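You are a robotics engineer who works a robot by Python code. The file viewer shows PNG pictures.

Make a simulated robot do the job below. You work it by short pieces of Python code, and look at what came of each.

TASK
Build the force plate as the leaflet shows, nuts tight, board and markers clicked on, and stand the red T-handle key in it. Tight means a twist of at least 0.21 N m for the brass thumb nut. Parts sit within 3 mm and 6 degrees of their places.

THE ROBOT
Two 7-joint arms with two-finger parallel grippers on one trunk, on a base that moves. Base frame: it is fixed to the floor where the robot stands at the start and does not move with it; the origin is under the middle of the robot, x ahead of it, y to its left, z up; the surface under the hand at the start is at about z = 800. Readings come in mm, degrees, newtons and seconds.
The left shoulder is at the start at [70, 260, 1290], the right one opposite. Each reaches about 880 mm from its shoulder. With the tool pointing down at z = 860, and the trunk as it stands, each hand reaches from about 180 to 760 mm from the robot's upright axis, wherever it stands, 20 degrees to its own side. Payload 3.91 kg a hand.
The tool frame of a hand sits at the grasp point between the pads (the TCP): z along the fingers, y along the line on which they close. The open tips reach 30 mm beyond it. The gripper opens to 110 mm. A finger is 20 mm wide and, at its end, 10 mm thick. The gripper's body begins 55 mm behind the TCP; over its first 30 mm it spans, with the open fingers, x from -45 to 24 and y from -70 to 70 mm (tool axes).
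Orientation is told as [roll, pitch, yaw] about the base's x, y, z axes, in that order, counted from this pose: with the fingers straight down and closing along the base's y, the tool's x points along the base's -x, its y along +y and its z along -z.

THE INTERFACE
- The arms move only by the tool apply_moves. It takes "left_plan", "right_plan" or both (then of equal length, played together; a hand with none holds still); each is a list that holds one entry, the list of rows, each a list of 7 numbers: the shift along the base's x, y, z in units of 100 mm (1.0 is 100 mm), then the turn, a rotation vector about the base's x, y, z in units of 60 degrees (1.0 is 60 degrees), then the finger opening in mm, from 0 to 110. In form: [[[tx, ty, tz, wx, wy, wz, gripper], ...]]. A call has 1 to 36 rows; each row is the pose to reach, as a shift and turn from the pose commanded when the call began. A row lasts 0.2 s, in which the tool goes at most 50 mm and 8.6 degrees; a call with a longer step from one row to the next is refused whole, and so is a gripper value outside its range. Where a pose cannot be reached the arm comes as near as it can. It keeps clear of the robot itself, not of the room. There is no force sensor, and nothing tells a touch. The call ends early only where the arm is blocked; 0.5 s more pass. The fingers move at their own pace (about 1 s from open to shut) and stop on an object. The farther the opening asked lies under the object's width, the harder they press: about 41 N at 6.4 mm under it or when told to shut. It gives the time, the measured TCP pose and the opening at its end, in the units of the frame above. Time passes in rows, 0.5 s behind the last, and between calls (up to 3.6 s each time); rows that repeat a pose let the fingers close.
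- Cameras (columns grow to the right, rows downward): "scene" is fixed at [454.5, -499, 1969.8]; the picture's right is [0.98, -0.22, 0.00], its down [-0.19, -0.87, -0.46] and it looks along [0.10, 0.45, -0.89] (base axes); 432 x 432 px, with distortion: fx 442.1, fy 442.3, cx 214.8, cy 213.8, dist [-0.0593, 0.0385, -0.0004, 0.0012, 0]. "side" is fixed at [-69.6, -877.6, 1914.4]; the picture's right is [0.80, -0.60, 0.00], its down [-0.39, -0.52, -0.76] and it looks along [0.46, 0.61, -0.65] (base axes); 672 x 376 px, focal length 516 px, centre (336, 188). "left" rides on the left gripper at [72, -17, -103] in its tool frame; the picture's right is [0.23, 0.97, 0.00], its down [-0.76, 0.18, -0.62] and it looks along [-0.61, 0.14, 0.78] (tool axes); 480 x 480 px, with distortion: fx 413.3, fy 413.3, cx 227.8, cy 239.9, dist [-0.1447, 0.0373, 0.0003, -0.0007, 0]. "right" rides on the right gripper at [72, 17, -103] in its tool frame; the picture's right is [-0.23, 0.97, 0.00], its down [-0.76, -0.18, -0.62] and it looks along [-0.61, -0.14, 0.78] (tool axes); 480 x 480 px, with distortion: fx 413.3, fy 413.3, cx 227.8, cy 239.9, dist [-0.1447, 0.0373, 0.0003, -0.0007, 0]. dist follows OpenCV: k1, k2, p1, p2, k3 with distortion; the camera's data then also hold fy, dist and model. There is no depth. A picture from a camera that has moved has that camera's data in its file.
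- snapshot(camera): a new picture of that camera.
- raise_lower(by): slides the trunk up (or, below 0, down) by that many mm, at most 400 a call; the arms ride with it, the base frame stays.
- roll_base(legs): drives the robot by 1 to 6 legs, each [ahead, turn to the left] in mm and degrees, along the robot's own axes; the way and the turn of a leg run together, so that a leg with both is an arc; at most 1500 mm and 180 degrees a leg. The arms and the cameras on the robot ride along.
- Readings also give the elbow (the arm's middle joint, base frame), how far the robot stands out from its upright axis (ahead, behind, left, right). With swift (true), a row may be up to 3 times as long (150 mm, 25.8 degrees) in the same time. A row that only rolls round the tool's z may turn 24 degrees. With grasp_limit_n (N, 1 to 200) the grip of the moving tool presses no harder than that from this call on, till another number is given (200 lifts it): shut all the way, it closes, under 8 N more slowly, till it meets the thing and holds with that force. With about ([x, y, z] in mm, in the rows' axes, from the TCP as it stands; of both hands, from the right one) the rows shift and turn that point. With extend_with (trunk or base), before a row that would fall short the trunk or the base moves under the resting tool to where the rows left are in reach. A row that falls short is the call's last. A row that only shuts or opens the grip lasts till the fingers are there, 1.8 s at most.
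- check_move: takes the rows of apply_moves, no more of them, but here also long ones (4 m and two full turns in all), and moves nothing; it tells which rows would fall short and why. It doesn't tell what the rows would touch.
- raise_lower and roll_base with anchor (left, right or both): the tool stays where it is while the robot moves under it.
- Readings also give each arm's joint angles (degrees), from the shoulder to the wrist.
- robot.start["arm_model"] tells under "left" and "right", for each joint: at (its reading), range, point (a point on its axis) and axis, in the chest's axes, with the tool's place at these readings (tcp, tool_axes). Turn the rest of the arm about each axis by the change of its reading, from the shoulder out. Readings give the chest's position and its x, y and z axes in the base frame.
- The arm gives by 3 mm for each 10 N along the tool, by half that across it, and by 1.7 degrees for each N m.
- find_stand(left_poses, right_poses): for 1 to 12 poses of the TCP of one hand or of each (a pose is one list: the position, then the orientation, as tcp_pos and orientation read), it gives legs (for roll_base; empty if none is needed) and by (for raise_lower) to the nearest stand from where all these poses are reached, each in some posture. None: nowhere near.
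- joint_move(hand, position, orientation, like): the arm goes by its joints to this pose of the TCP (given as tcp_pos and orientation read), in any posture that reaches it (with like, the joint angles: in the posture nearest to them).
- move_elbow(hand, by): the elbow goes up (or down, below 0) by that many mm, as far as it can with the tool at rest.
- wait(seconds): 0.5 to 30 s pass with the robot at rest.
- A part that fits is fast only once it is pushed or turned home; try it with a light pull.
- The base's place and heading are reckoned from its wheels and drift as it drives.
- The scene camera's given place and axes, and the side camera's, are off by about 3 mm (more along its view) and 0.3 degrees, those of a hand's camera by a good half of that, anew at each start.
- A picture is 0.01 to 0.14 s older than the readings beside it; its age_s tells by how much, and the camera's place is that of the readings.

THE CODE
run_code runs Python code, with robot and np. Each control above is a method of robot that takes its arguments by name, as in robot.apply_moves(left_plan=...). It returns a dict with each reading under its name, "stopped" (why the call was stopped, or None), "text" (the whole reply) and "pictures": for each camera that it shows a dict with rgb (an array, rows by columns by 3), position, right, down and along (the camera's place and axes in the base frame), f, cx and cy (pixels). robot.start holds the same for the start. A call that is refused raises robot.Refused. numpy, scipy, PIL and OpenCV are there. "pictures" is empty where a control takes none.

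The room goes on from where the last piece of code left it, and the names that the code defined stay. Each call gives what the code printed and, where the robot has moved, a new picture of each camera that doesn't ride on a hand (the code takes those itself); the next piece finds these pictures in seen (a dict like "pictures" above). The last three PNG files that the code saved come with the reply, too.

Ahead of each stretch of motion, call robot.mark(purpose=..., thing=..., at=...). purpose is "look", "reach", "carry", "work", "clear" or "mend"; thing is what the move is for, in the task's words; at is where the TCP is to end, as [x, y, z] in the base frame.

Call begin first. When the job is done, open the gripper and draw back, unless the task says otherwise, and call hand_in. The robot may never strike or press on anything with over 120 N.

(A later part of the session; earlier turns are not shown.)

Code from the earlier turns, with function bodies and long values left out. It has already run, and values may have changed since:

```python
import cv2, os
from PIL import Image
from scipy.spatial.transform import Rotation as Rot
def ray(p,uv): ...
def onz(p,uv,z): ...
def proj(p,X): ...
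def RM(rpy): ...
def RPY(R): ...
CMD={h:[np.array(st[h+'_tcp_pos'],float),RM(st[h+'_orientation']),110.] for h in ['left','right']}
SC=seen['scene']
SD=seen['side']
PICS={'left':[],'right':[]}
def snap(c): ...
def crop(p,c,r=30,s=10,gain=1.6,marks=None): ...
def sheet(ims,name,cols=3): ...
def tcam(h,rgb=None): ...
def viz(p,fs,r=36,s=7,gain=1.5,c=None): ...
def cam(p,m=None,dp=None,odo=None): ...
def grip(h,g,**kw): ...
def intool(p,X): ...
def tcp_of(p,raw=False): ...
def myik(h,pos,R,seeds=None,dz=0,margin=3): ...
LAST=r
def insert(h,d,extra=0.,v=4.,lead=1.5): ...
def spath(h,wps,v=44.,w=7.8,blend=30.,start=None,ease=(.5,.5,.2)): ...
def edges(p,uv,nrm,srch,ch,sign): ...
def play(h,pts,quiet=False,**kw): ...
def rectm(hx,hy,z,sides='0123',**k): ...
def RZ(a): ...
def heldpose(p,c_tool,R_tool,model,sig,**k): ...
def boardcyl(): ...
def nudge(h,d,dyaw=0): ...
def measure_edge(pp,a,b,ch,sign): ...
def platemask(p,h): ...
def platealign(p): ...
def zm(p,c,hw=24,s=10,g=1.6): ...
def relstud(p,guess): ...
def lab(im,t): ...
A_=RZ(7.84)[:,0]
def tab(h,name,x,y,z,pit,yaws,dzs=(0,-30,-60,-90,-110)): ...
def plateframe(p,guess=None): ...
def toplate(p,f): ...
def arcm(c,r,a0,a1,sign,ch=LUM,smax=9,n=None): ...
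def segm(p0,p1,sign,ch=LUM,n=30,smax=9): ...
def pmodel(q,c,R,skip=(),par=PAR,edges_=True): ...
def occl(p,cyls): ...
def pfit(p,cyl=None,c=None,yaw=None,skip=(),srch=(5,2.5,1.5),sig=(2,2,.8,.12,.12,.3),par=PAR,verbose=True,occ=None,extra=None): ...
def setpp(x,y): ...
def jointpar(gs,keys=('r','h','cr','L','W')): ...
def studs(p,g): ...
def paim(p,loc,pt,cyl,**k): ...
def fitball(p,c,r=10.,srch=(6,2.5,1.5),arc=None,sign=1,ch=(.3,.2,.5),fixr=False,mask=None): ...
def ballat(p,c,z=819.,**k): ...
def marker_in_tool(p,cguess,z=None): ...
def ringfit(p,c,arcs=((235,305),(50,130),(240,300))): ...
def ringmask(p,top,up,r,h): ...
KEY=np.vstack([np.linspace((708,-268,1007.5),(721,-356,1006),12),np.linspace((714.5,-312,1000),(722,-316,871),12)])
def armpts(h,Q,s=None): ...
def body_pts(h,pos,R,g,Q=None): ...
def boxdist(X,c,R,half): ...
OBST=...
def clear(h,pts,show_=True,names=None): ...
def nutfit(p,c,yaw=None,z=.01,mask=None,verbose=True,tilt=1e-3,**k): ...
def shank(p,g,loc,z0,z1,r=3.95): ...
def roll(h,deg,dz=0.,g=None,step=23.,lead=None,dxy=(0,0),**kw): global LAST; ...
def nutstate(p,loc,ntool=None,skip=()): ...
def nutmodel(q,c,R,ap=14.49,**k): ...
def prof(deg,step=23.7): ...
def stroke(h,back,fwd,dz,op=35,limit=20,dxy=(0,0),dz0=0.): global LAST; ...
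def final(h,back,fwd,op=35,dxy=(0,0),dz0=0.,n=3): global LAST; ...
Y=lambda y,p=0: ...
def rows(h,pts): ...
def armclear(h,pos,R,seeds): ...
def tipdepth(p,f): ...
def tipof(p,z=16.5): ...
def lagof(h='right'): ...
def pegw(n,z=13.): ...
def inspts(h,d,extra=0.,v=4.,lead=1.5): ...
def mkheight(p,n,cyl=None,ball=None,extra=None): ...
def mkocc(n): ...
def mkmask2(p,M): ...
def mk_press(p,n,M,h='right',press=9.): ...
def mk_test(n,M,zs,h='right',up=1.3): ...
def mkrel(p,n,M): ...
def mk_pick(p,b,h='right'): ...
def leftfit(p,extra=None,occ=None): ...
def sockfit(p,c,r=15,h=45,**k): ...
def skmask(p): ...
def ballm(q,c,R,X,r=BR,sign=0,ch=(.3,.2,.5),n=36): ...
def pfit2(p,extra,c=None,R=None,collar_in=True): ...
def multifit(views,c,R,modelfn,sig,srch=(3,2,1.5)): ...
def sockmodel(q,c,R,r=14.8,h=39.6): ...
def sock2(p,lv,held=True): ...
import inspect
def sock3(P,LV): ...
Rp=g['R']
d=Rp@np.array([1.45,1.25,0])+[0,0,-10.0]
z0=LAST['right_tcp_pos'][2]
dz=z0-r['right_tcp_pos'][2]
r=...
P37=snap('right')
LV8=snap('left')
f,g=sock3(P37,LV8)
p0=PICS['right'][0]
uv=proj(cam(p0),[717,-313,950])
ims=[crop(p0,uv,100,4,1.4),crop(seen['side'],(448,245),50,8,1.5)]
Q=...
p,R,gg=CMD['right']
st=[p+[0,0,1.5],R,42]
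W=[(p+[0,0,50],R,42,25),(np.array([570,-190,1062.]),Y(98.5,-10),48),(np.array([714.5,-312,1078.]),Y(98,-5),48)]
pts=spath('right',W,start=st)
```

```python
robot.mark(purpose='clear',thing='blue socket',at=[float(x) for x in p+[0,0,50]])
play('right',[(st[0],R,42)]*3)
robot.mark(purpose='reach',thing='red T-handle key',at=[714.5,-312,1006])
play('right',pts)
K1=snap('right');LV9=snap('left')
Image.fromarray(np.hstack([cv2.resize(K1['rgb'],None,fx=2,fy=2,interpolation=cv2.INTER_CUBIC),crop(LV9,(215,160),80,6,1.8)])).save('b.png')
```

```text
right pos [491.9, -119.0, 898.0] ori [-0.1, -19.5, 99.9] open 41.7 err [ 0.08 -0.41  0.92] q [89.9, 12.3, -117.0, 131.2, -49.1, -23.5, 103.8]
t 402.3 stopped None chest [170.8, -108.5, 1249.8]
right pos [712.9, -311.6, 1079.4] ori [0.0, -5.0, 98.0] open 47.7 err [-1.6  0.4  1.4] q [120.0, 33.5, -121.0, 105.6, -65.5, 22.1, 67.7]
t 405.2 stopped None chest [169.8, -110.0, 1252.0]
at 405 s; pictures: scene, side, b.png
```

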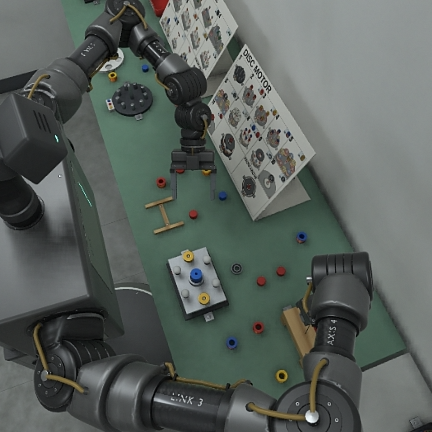

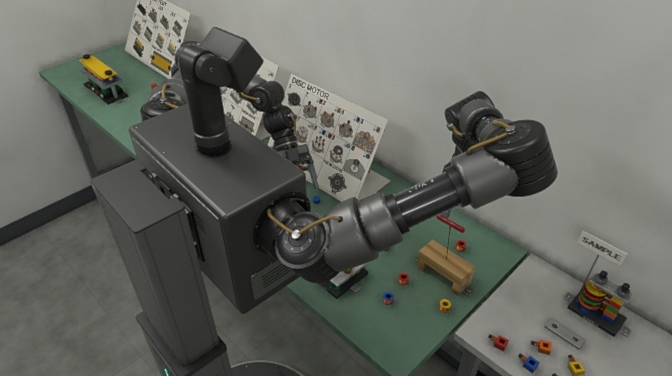

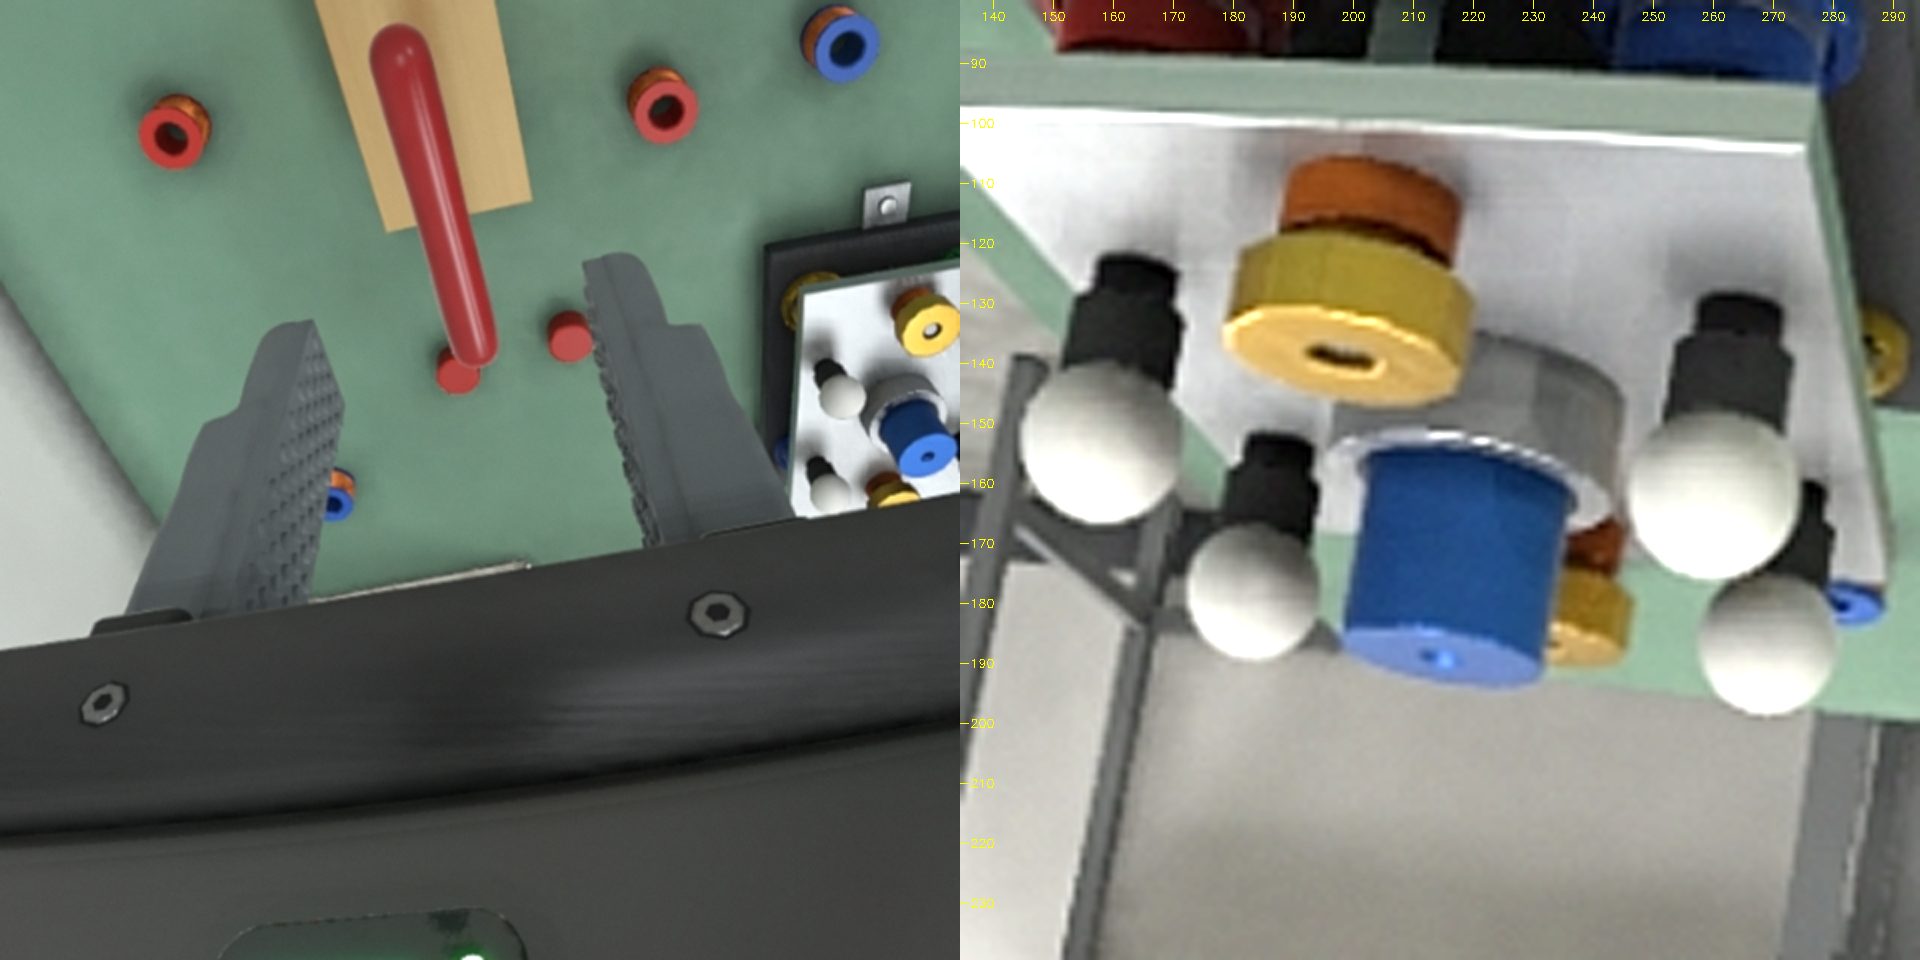

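```python
from scipy.optimize import least_squares
from scipy import ndimage as ndi
def redness(p):
    im=p['rgb'].astype(float);return (im[...,0]-im[...,1])/(im.sum(2)+30)
def contour_pts(F,level,seed):
    s=4;G=cv2.resize(F,None,fx=s,fy=s,interpolation=cv2.INTER_CUBIC);m=(G>level).astype(np.uint8)
    n,l=cv2.connectedComponents(m);k=l[int(seed[1]*s),int(seed[0]*s)];mm=ndi.binary_fill_holes(l==k).astype(np.uint8)
    c=max(cv2.findContours(mm,cv2.RETR_EXTERNAL,cv2.CHAIN_APPROX_NONE)[0],key=len)[:,0,:]
    return (c[::4]+.5)/s-.5
def rayseg(o,d,c,u,hl):
    w=o-c;b=d@u;dd=d@w;e=u@w
    t=np.clip((e-b*dd)/(1-b*b+1e-9),-hl,hl);P=c+t[:,None]*u-o
    return np.linalg.norm(P-(np.sum(P*d,1))[:,None]*d,axis=1)
def capsil(q,c,u,hl,r,n=40):
    """silhouette points of a capsule, with outward normals in the picture"""
    o=q['position'];out=[]
    for t in np.linspace(-hl,hl,n):
        X=c+t*u;v=X-o;vp=v-(v@u)*u;L=np.linalg.norm(vp);e=vp/L;s=np.cross(u,e);k=r/L
        for sg in(1,-1): out.append((X,X+r*(-k*e+sg*np.sqrt(1-k*k)*s)))
    for sg in(1,-1):
        X=c+sg*hl*u;v=X-o;L=np.linalg.norm(v);e=v/L;s=np.cross(u,e);s/=np.linalg.norm(s);w=np.cross(e,s);k=r/L
        for a in np.linspace(0,6.283,36,endpoint=False):
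            nn=-k*e+np.sqrt(1-k*k)*(np.cos(a)*s+np.sin(a)*w)
            if sg*(nn@u)>0.02: out.append((X,X+r*nn))
    C=proj(q,np.array([a for a,b in out]));U=proj(q,np.array([b for a,b in out]));N=U-C;N/=np.linalg.norm(N,axis=1)[:,None]
    return U,N
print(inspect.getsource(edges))
print(type(SC),type(SD), list(SC.keys()) if isinstance(SC,dict) else None)
q1=cam(K1)
F=redness(K1);print(F[100,218],F[100,240],F[150,210],F[60,180])
E1=contour_pts(F,.13,(218,100))
q0=cam(p0);F0=redness(p0);print(F0[238,130],F0[225,150]);E0=contour_pts(F0,.11,(110,244))
sheet([crop(K1,(215,100),100,4,1.2,marks=[(E1,(0,255,255))]),crop(p0,(130,235),50,8,1.2,marks=[(E0,(0,255,255))])],'a.png',2)
```

```text
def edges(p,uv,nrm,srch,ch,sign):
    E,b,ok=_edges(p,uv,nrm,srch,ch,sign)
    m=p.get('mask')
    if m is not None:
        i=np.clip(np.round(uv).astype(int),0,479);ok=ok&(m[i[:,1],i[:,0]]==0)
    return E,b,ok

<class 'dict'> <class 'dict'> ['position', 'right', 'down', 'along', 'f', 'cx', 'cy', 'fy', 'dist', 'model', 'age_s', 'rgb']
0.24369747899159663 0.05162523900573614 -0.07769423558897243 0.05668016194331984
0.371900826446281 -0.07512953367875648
at 405 s; pictures: a.png
```

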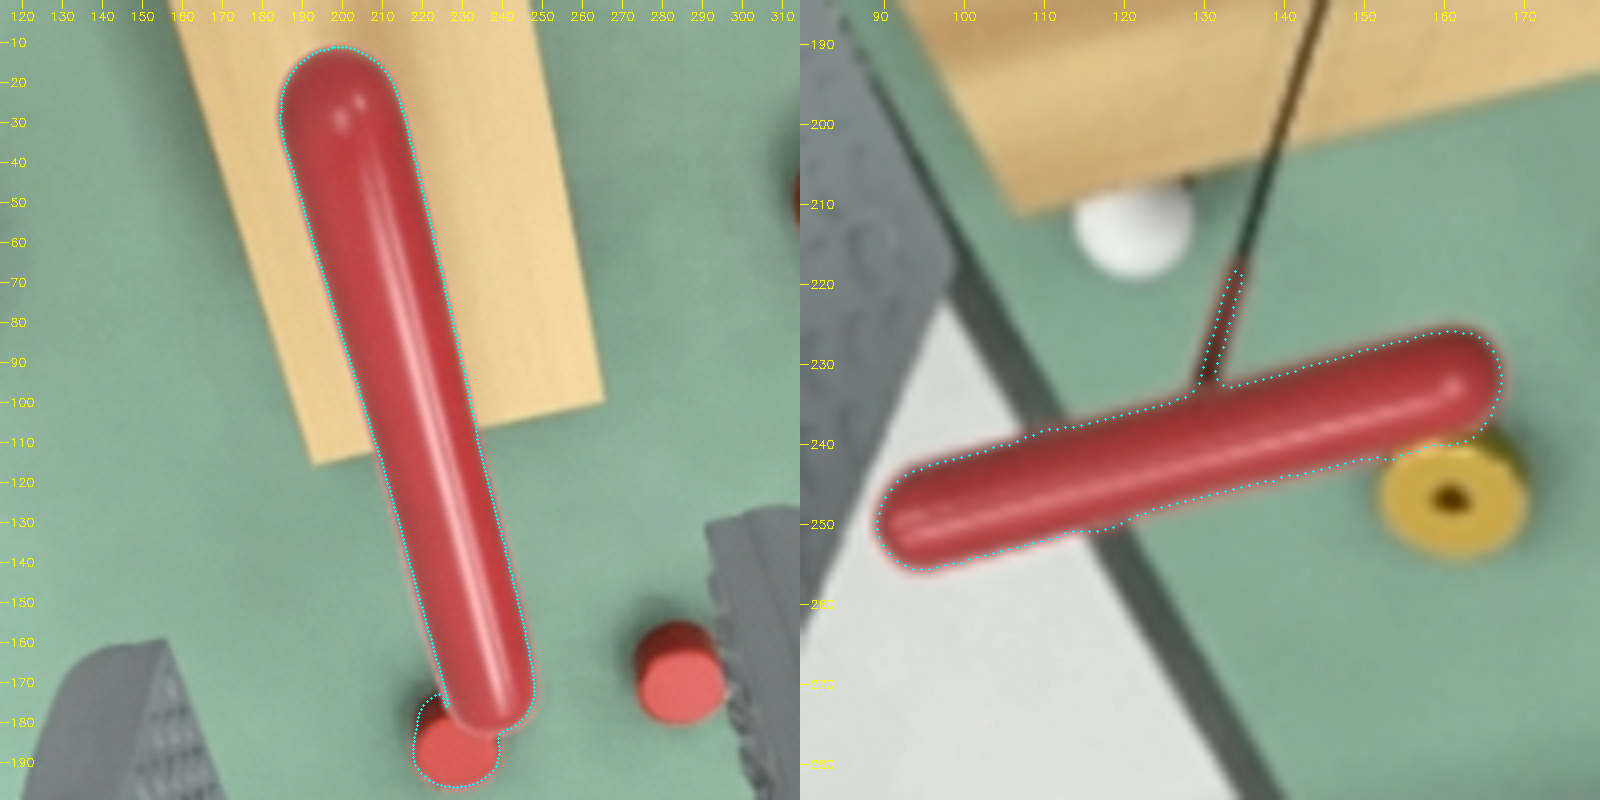

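```python
def capedges(q,c,u,hl,r,srch,ch=(1,-1,0)):
    U,N=capsil(q,c,u,hl,r);H,W_=q['rgb'].shape[:2]
    ins=(U[:,0]>4)&(U[:,0]<W_-5)&(U[:,1]>4)&(U[:,1]<H-5);U,N=U[ins],N[ins]
    F=q['rgb'].astype(float)@np.array(ch,float);s=np.arange(-srch-1.5,srch+1.51,.25)
    X=U[:,None,:]+s[None,:,None]*N[:,None,:];V=ndi.map_coordinates(F,[X[...,1],X[...,0]],order=3,mode='nearest')
    G=-ndi.gaussian_filter1d(V,2,axis=1,order=1)*4;G[:,:6]=0;G[:,-6:]=0;k=G.argmax(1);b=G[np.arange(len(k)),k]
    k2=np.clip(k,1,len(s)-2);y0,y1,y2=[G[np.arange(len(k)),k2+j] for j in(-1,0,1)];off=np.clip(.5*(y0-y2)/(y0-2*y1+y2-1e-9),-1,1)
    E=U+(s[k2]+off*.25)[:,None]*N;ok=(b>.5*np.median(b))&(k>6)&(k<len(s)-7)
    if q.get('mask') is not None:
        i=np.round(U).astype(int);ok&=q['mask'][i[:,1],i[:,0]]==0
    return E[ok],U
def udir(az,el): az,el=np.radians([az,el]);return np.array([np.cos(az)*np.cos(el),np.sin(az)*np.cos(el),np.sin(el)])
def capfit(views,x0,sig,srch=(6,3,2),wts=None,shift=None):
    x0=np.array(x0,float);x=x0.copy();sig=np.array(sig,float);wts=wts or [1]*len(views);shift=shift or [0]*len(views);sh=np.zeros((len(views),3))
    for s in srch:
        D=[];vz=[]
        for i,q in enumerate(views):
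            E,U=capedges(q,x[:3]+sh[i],udir(*x[3:5]),x[5],x[6],s);D.append(ray(q,E));vz.append(dict(E=E,curve=np.repeat(U,2,0),uv=proj(q,x[:3])))
        def f(v,raw=False):
            y=x0+v[:7]*sig;S=v[7:].reshape(-1,3)*np.array(shift)[:,None];out=[]
            for i,q in enumerate(views):
                sc=q['f']/np.linalg.norm(y[:3]-q['position'])
                out.append(wts[i]*sc*(rayseg(q['position'],D[i],y[:3]+S[i],udir(*y[3:5]),y[5])-y[6]))
            if raw: return out
            return np.r_[np.concatenate(out)*.5,v]
        v=least_squares(f,np.r_[(x-x0)/sig,np.zeros(3*len(views))],loss='soft_l1',f_scale=.4).x;x=x0+v[:7]*sig;sh=v[7:].reshape(-1,3)*np.array(shift)[:,None]
    print('handle',np.round(x,2),'res',[(round(float(np.median(o)),2),round(float(np.std(o)),2)) for o in f(v,True)],'shifts',np.round(sh,1).tolist())
    return x,vz
x0=[714.5,-312,1007,98,0,37,7]
x,vz=capfit([q1,q0],x0,[8,8,8,5,3,5,1],shift=[0,0.01])
x,vz=capfit([q1,q0,SD],x,[8,8,8,5,3,5,1],shift=[0,2,2],srch=(4,2,2))
sheet([viz(K1,vz[0],100,3,1.2),viz(p0,vz[1],50,6,1.2),viz(SD,vz[2],25,12,1.2)],'a.png',3)
```

```text
handle [ 713.74 -311.23 1005.33   97.58   -2.91   36.17    5.87] res [(-0.16, 0.43), (0.41, 0.41)] shifts [[-0.0, -0.0, 0.0], [0.0, 0.0, 0.0]]
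handle [ 713.78 -311.01 1004.35   97.65   -2.56   36.13    5.93] res [(-0.21, 0.4), (0.42, 0.3), (0.25, 0.25)] shifts [[-0.0, -0.0, -0.0], [0.2, 0.2, 0.9], [0.4, 0.6, 1.1]]
at 405 s; pictures: a.png
```

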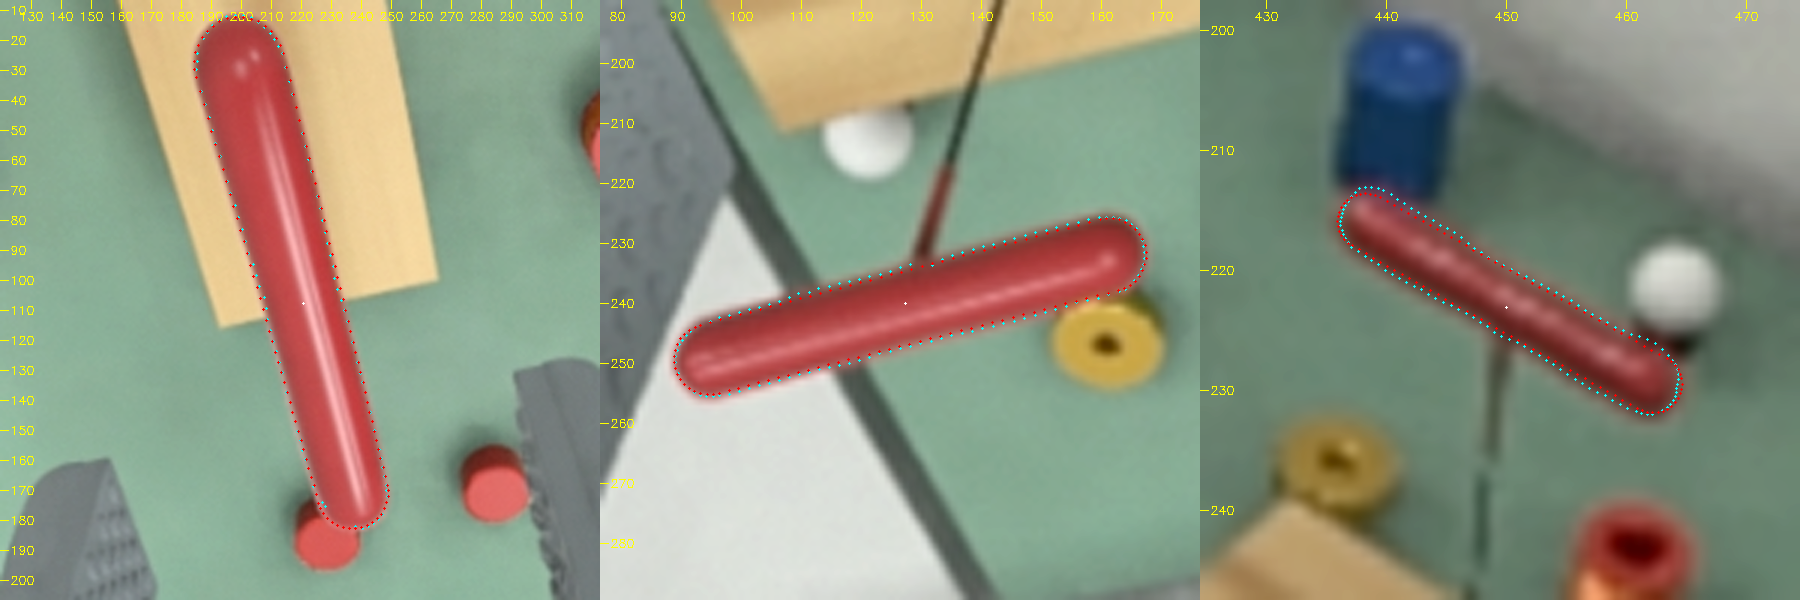

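```python
HC=np.array([713.8,-311.1,1004.7]);HOLE=np.array([723.4,-316.3,870.]);ku=(HC-HOLE)/np.linalg.norm(HC-HOLE)
ax=np.cross([0,0,1],ku);Rl=Rot.from_rotvec(ax/np.linalg.norm(ax)*np.arcsin(np.linalg.norm(ax))).as_matrix()
RG=Rl@Y(97.6,-5);print(RPY(RG),ku)
# camera-consistent tool pose vs. commanded pose at the hover
t,Rt=tcp_of(K1);print('tcp_of',t,RPY(Rt),'cmd',CMD['right'][0])
off=CMD['right'][0]-t
TG=HC-RG[:,2]*8+A_*0.5+off*np.array([.6,.6,1]);print(TG)
W=[(TG+ku*38,RG,40),(TG,RG,40,20)]
pts=spath('right',W)
clear('right',pts,names=['holder','wall','tent'])
for x_ in pts: print(np.round(x_[0],1),np.round(RPY(x_[1]),1),x_[2])
robot.mark(purpose='reach',thing='red T-handle key',at=[float(v) for v in TG])
play('right',pts)
K2=snap('right');q2=cam(K2)
x2,vz=capfit([q2],x,[4,4,4,3,2,.01,.01],srch=(8,3,2))
print('in tool',intool(K2,x2[:3]))
x3,vz3=capfit([q1,q2,q0],x,[8,8,8,5,3,5,1],shift=[.5,.01,2],srch=(6,3,2))
print('in tool',intool(K2,x3[:3]))
sheet([viz(K2,vz[0],160,3,1.2,c=(230,160)),crop(K2,proj(q2,HOLE),40,12,1.1,marks=[(proj(q2,HOLE),(255,0,0))])],'a.png',2)
```

```text
[-3.75 -2.26 97.84] [-0.07  0.04  1.  ]
tcp_of [ 711.76 -310.73 1079.39] [-0.36 -5.09 98.16] cmd [ 714.5 -312.  1078. ]
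[ 715.47 -312.18 1011.29]
5 rows {'holder': (-14, 'fing', 3), 'wall': (188, 'body', 4), 'tent': (307, 'wrist', 1)} end q [ 113.   33. -123.  108.  -62.    9.   70.]
[ 713.5 -311.2 1060.5] [-2.3 -3.3 97.9] 40
[ 713.6 -311.2 1038.3] [-3.7 -2.3 97.8] 40
[ 714.7 -311.7 1022.4] [-3.7 -2.3 97.8] 40
[ 715.2 -312.1 1014.5] [-3.7 -2.3 97.8] 40
[ 715.5 -312.2 1011.3] [-3.7 -2.3 97.8] 40
right pos [714.2, -311.8, 1012.1] ori [-4.1, -2.2, 97.7] open 39.9 err [-1.27  0.38  0.81] q [113.6, 32.7, -123.8, 108.5, -61.0, 9.2, 70.9]
t 406.7 stopped None chest [169.9, -109.9, 1252.1]
handle [ 715.54 -312.85 1006.63   97.43   -3.79   36.13    5.93] res [(0.11, 0.56)] shifts [[0.0, 0.0, 0.0]]
in tool [0.98 0.67 7.76]
handle [ 715.86 -311.54 1004.46   97.72   -2.64   36.15    6.02] res [(-0.4, 0.41), (0.25, 0.59), (0.34, 0.27)] shifts [[-2.1, 0.5, -0.1], [0.0, -0.0, 0.0], [-1.1, 0.3, -0.2]]
in tool [-0.19  0.35 10.01]
at 407 s; pictures: scene, side, a.png
```

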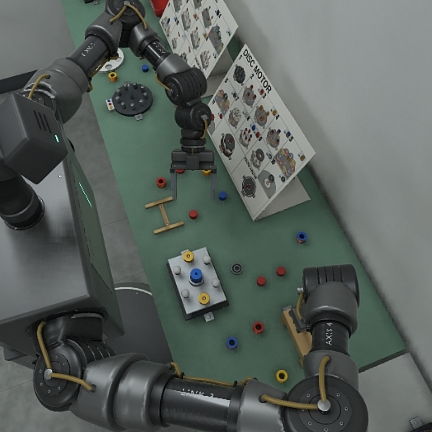

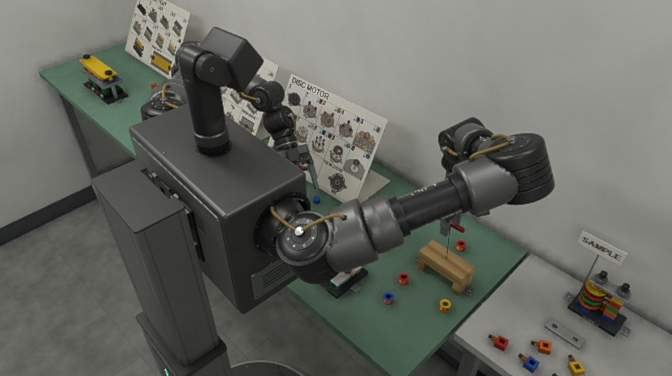

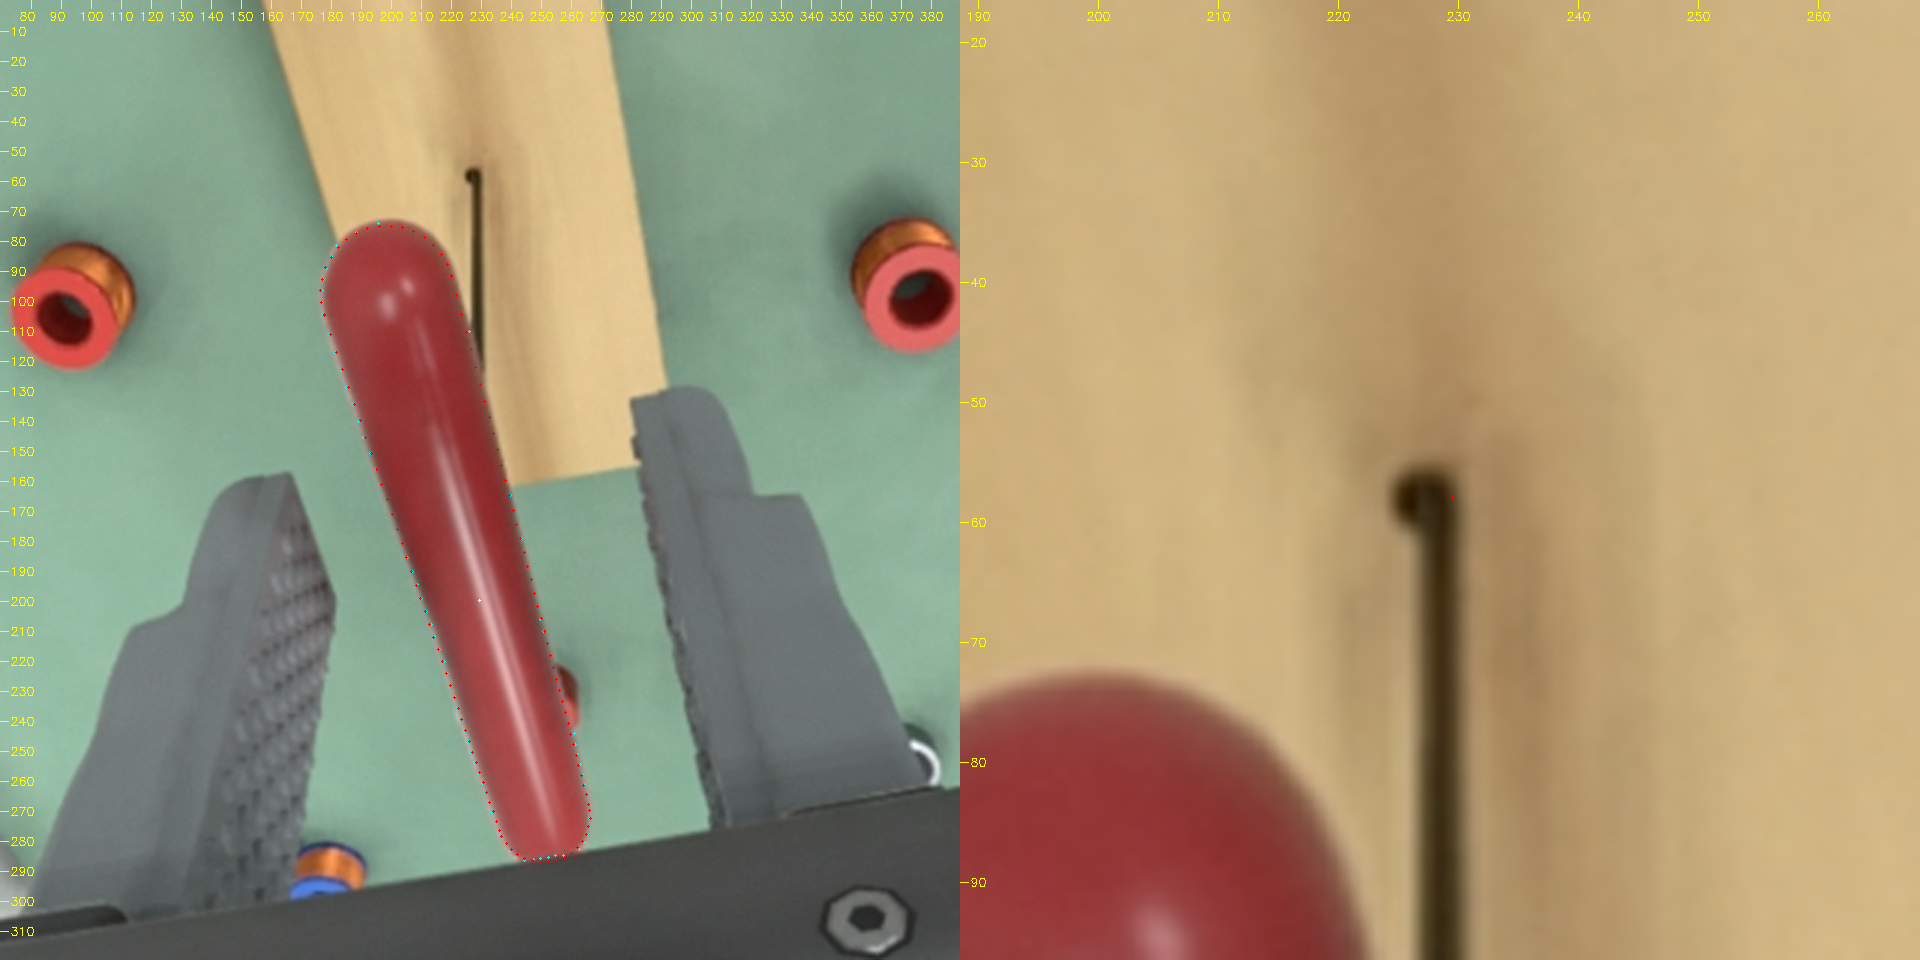

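```python
KC=HC.copy();HC=np.array([723.15,-316.25,870.])
grip('right',4)
K3=snap('right');q3=cam(K3)
x4,vz=capfit([q3],x3,[3,3,3,3,2,.01,.01],srch=(5,3,2))
print('in tool',intool(K3,x4[:3]))
sheet([viz(K3,vz[0],160,3,1.2,c=(230,160)),crop(K3,proj(q2,HOLE),40,12,1.1,marks=[(proj(q3,HOLE),(255,0,0))])],'a.png',2)
```

```text
right pos [714.5, -311.8, 1011.9] ori [-4.1, -2.2, 97.7] open 10.9 err [-0.97  0.38  0.61] q [113.6, 32.7, -123.8, 108.4, -61.0, 9.2, 70.8]
t 407.7 stopped None chest [169.9, -109.9, 1252.1]
handle [ 716.4  -311.93 1005.17   97.5    -2.38   36.15    6.02] res [(-0.02, 0.62)] shifts [[0.0, 0.0, 0.0]]
in tool [0.18 0.12 9.09]
at 408 s; pictures: scene, side, a.png
```

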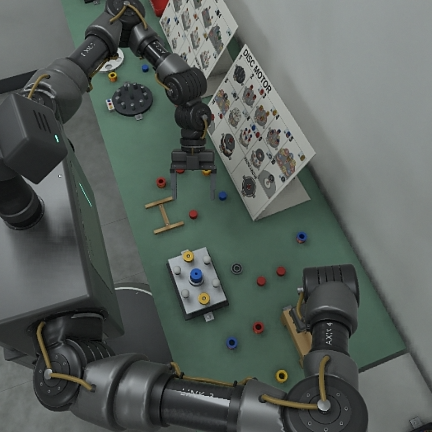

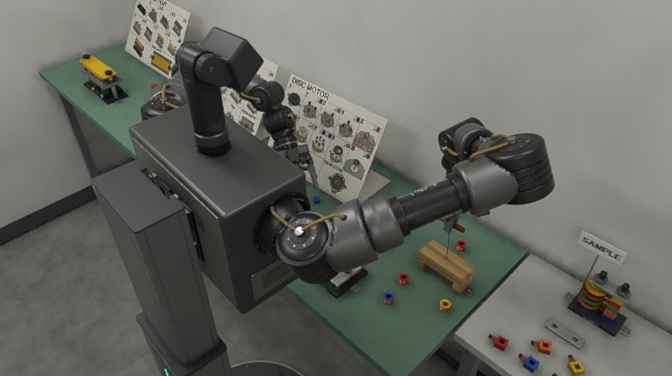

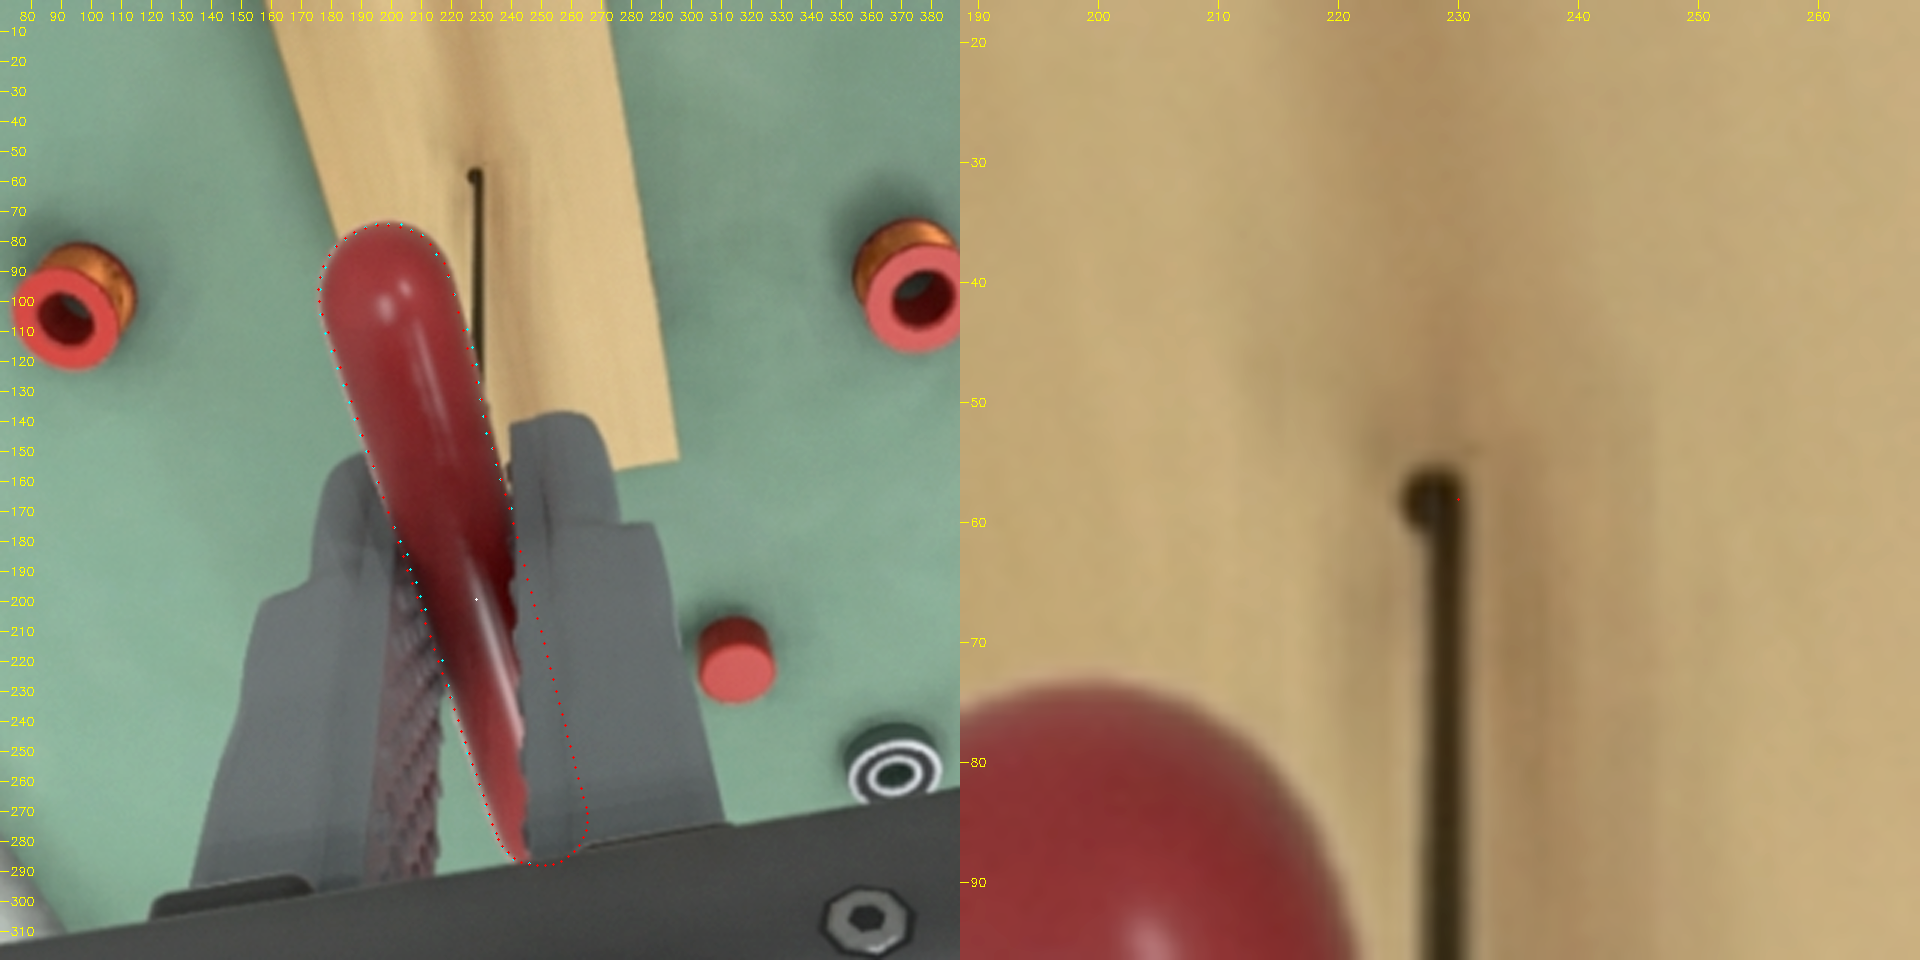

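```python
HC=np.array([723.15,-316.25,835.])
Hh=onz(q3,(228.9,58.6),870.);hT=intool(K3,x4[:3]);sT=intool(K3,Hh);kd=(sT-hT)/np.linalg.norm(sT-hT);print('hole',Hh,'in tool',sT,'key down in tool',kd)
p,R,gg=CMD['right'];up=-(RM(LAST['right_orientation'])@kd);print(up)
robot.mark(purpose='carry',thing='red T-handle key',at=[489,-111.5,1025])
play('right',[(p+up*s,R,gg) for s in(4,13,26,42,56,62)])
K4=snap('right');q4=cam(K4)
sheet([crop(K4,(230,160),160,3,1.2),crop(K4,(228,50),40,12,1.1)],'a.png',2)
```

```text
hole [ 724.1  -316.06  870.  ] in tool [ 10.34   3.4  144.12] key down in tool [0.08 0.02 1.  ]
[-0.05  0.03  1.  ]
right pos [709.7, -311.1, 1073.0] ori [-4.2, -2.2, 97.7] open 10.9 err [-2.57 -0.79 -0.18] q [121.0, 32.9, -122.2, 109.8, -64.5, 16.2, 72.0]
t 409.3 stopped None chest [170.0, -111.3, 1250.1]
at 409 s; pictures: scene, side, a.png
```

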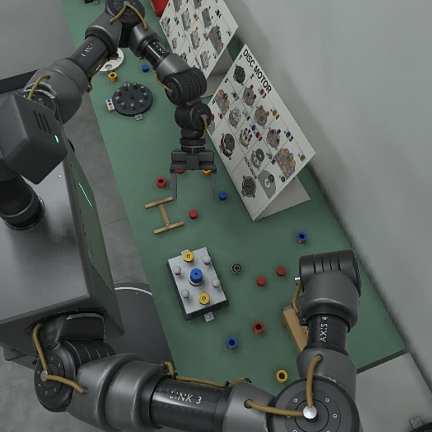

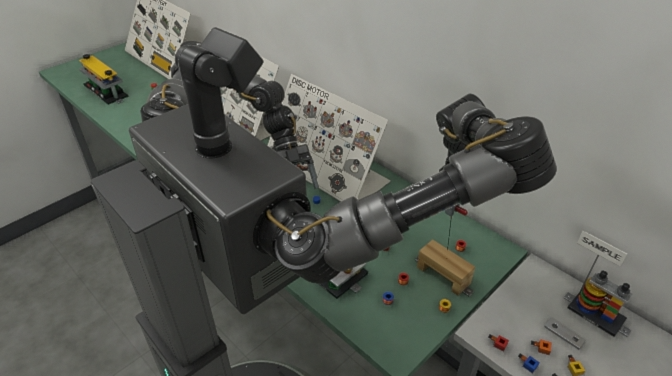

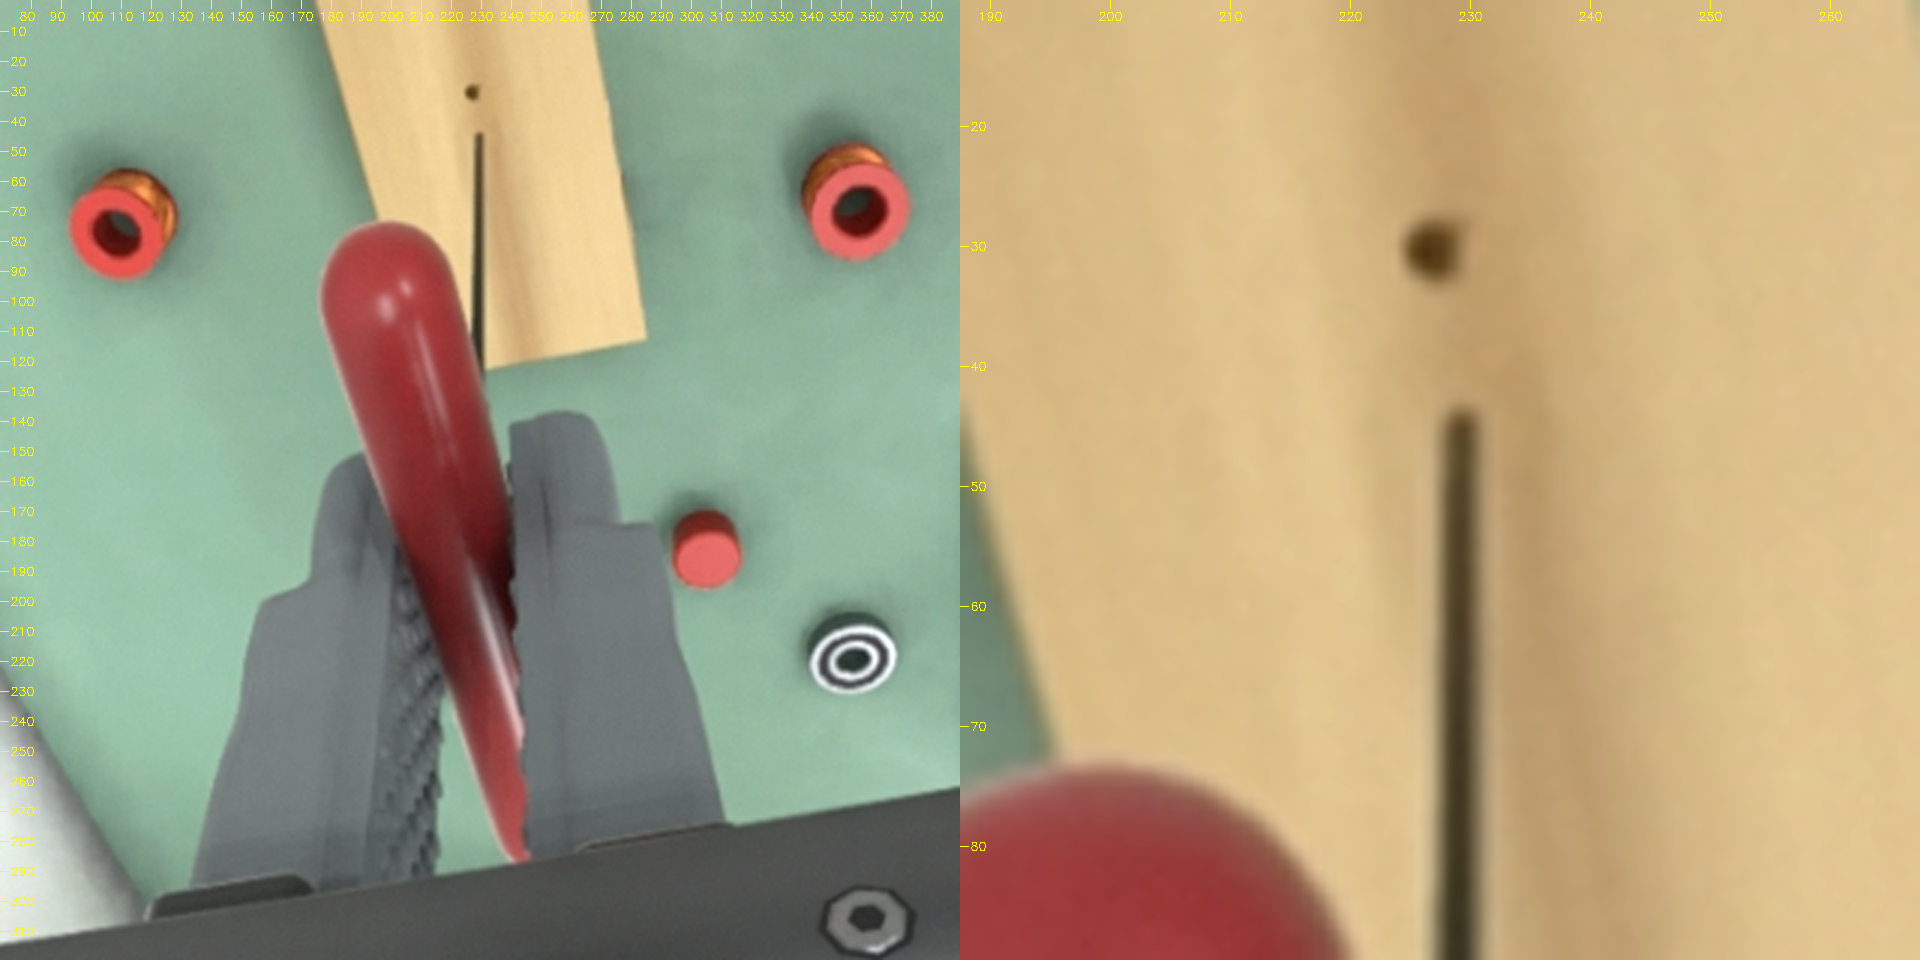

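```python
tc=tcam('right');dr=ray(tc,(229.3,44.6));o=tc['position']
Ls=np.arange(140,200,.25);dist=[np.linalg.norm(np.cross(hT+kd*L-o,dr)) for L in Ls];L=Ls[int(np.argmin(dist))];print('length',L,min(dist))
X=hT+kd*L;tipT=o+dr*((X-o)@dr);print('tip in tool',tipT)
t,Rt=tcp_of(K4);print('tip now',t+Rt@tipT)
# side camera check of tip height
uv=proj(SD,t+Rt@tipT);print(uv)
sheet([crop(seen['side'],(450,235),35,12,1.6,marks=[(uv,(255,0,255))])],'a.png',1)
kd=(tipT-hT)/np.linalg.norm(tipT-hT);print(kd)
def keyR(kd,az,hd=np.array([1.,0,0])):
    """tool orientation that stands the key upright with the handle along azimuth az"""
    z=kd;x=hd-(hd@z)*z;x/=np.linalg.norm(x);T=np.c_[x,np.cross(z,x),z]
    return Y(az,0)@T.T
RK=keyR(kd,97.8);print(RPY(RK))
TK=np.array([488.85,-111.45,887+22.])-RK@tipT;print(TK)
W=[(np.array([600,-212,1090.]),None,None),(TK,RK,None)]
W[0]=(W[0][0],Rot.from_rotvec(.6*Rot.from_matrix(RK@CMD['right'][1].T).as_rotvec()).as_matrix()@CMD['right'][1],None)
pts=spath('right',W,v=40)
clear('right',pts,names=['holder','wall','tent'])
for x_ in pts: print(np.round(x_[0],1),np.round(RPY(x_[1]),1),x_[2],np.round(x_[0]+x_[1]@tipT))
```

```text
length 162.25 0.21150660328070395
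tip in tool [ 12.29   4.26 170.83]
tip now [ 720.33 -316.53  904.04]
[447.87 250.47]
[0.07 0.03 1.  ]
[-1.47 -4.28 97.8 ]
[ 488.8  -111.96 1080.33]
10 rows {'holder': (173, 'fing', 0), 'wall': (202, 'body', 0), 'tent': (216, 'body', 3)} end q [ 123.    3. -102.  135.  -57.   12.  131.]
[ 698.6 -298.3 1075.2] [-3.6 -2.4 97.8] 4 [ 706. -303.  904.]
[ 671.3 -274.4 1079.3] [-3.2 -2.7 97.8] 4 [ 677. -278.  908.]
[ 643.9 -250.5 1083.4] [-2.9 -3.  97.8] 4 [ 649. -253.  912.]
[ 616.6 -226.5 1087.4] [-2.6 -3.3 97.8] 4 [ 620. -228.  916.]
[ 589.2 -202.3 1088.7] [-2.3 -3.6 97.8] 4 [ 592. -204.  917.]
[ 562.1 -177.9 1086.7] [-2.1 -3.8 97.8] 4 [ 564. -179.  915.]
[ 534.9 -153.5 1084.3] [-1.8 -3.9 97.8] 4 [ 536. -154.  913.]
[ 507.8 -129.1 1082. ] [-1.6 -4.1 97.8] 4 [ 508. -129.  911.]
[ 494.2 -116.8 1080.8] [-1.5 -4.2 97.8] 4 [ 494. -116.  909.]
[ 488.8 -112.  1080.3] [-1.5 -4.3 97.8] 4 [ 489. -111.  909.]
at 409 s; pictures: a.png
```

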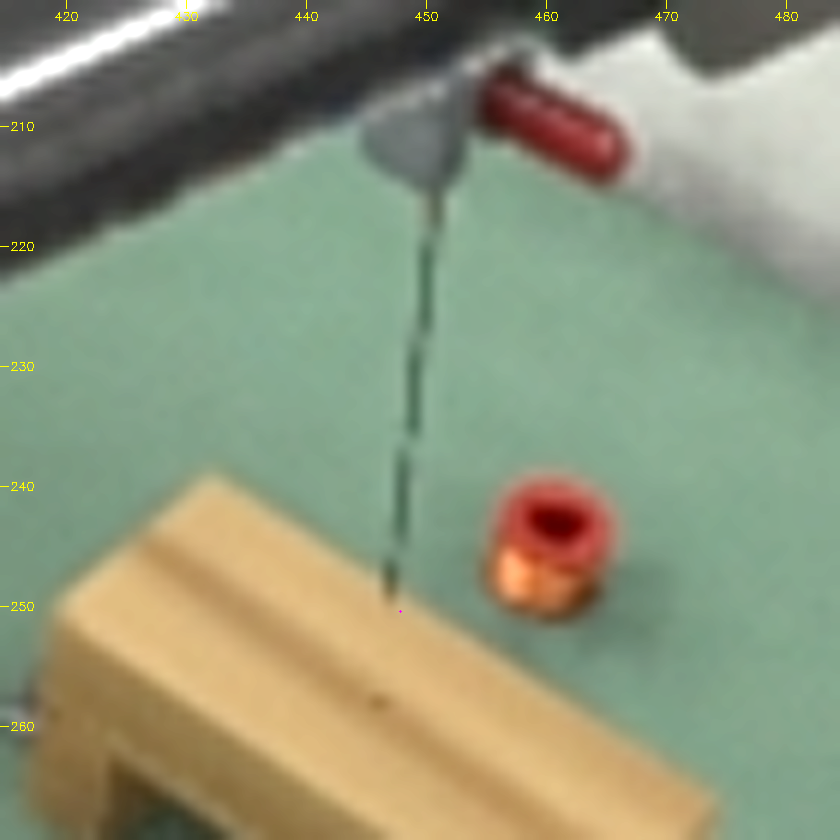

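```python
W[1]=(TK+[0,0,-3],RK,None);pts=spath('right',W,v=40)
play('right',pts)
K5=snap('right');LV10=snap('left')
sheet([crop(K5,(230,120),120,4,1.2),crop(K5,(228,45),30,16,1.2)],'a.png',2)
sheet([crop(LV10,(215,240),120,4,1.8),crop(LV10,(213,200),30,16,1.8)],'b.png',2)
```

```text
right pos [489.2, -113.7, 1078.2] ori [-1.8, -4.2, 97.6] open 10.9 err [ 0.4  -1.74  0.87] q [121.9, 2.8, -101.9, 136.0, -57.9, 11.0, 131.9]
t 411.8 stopped None chest [170.4, -108.5, 1251.3]
at 412 s; pictures: scene, side, a.png, b.png
```

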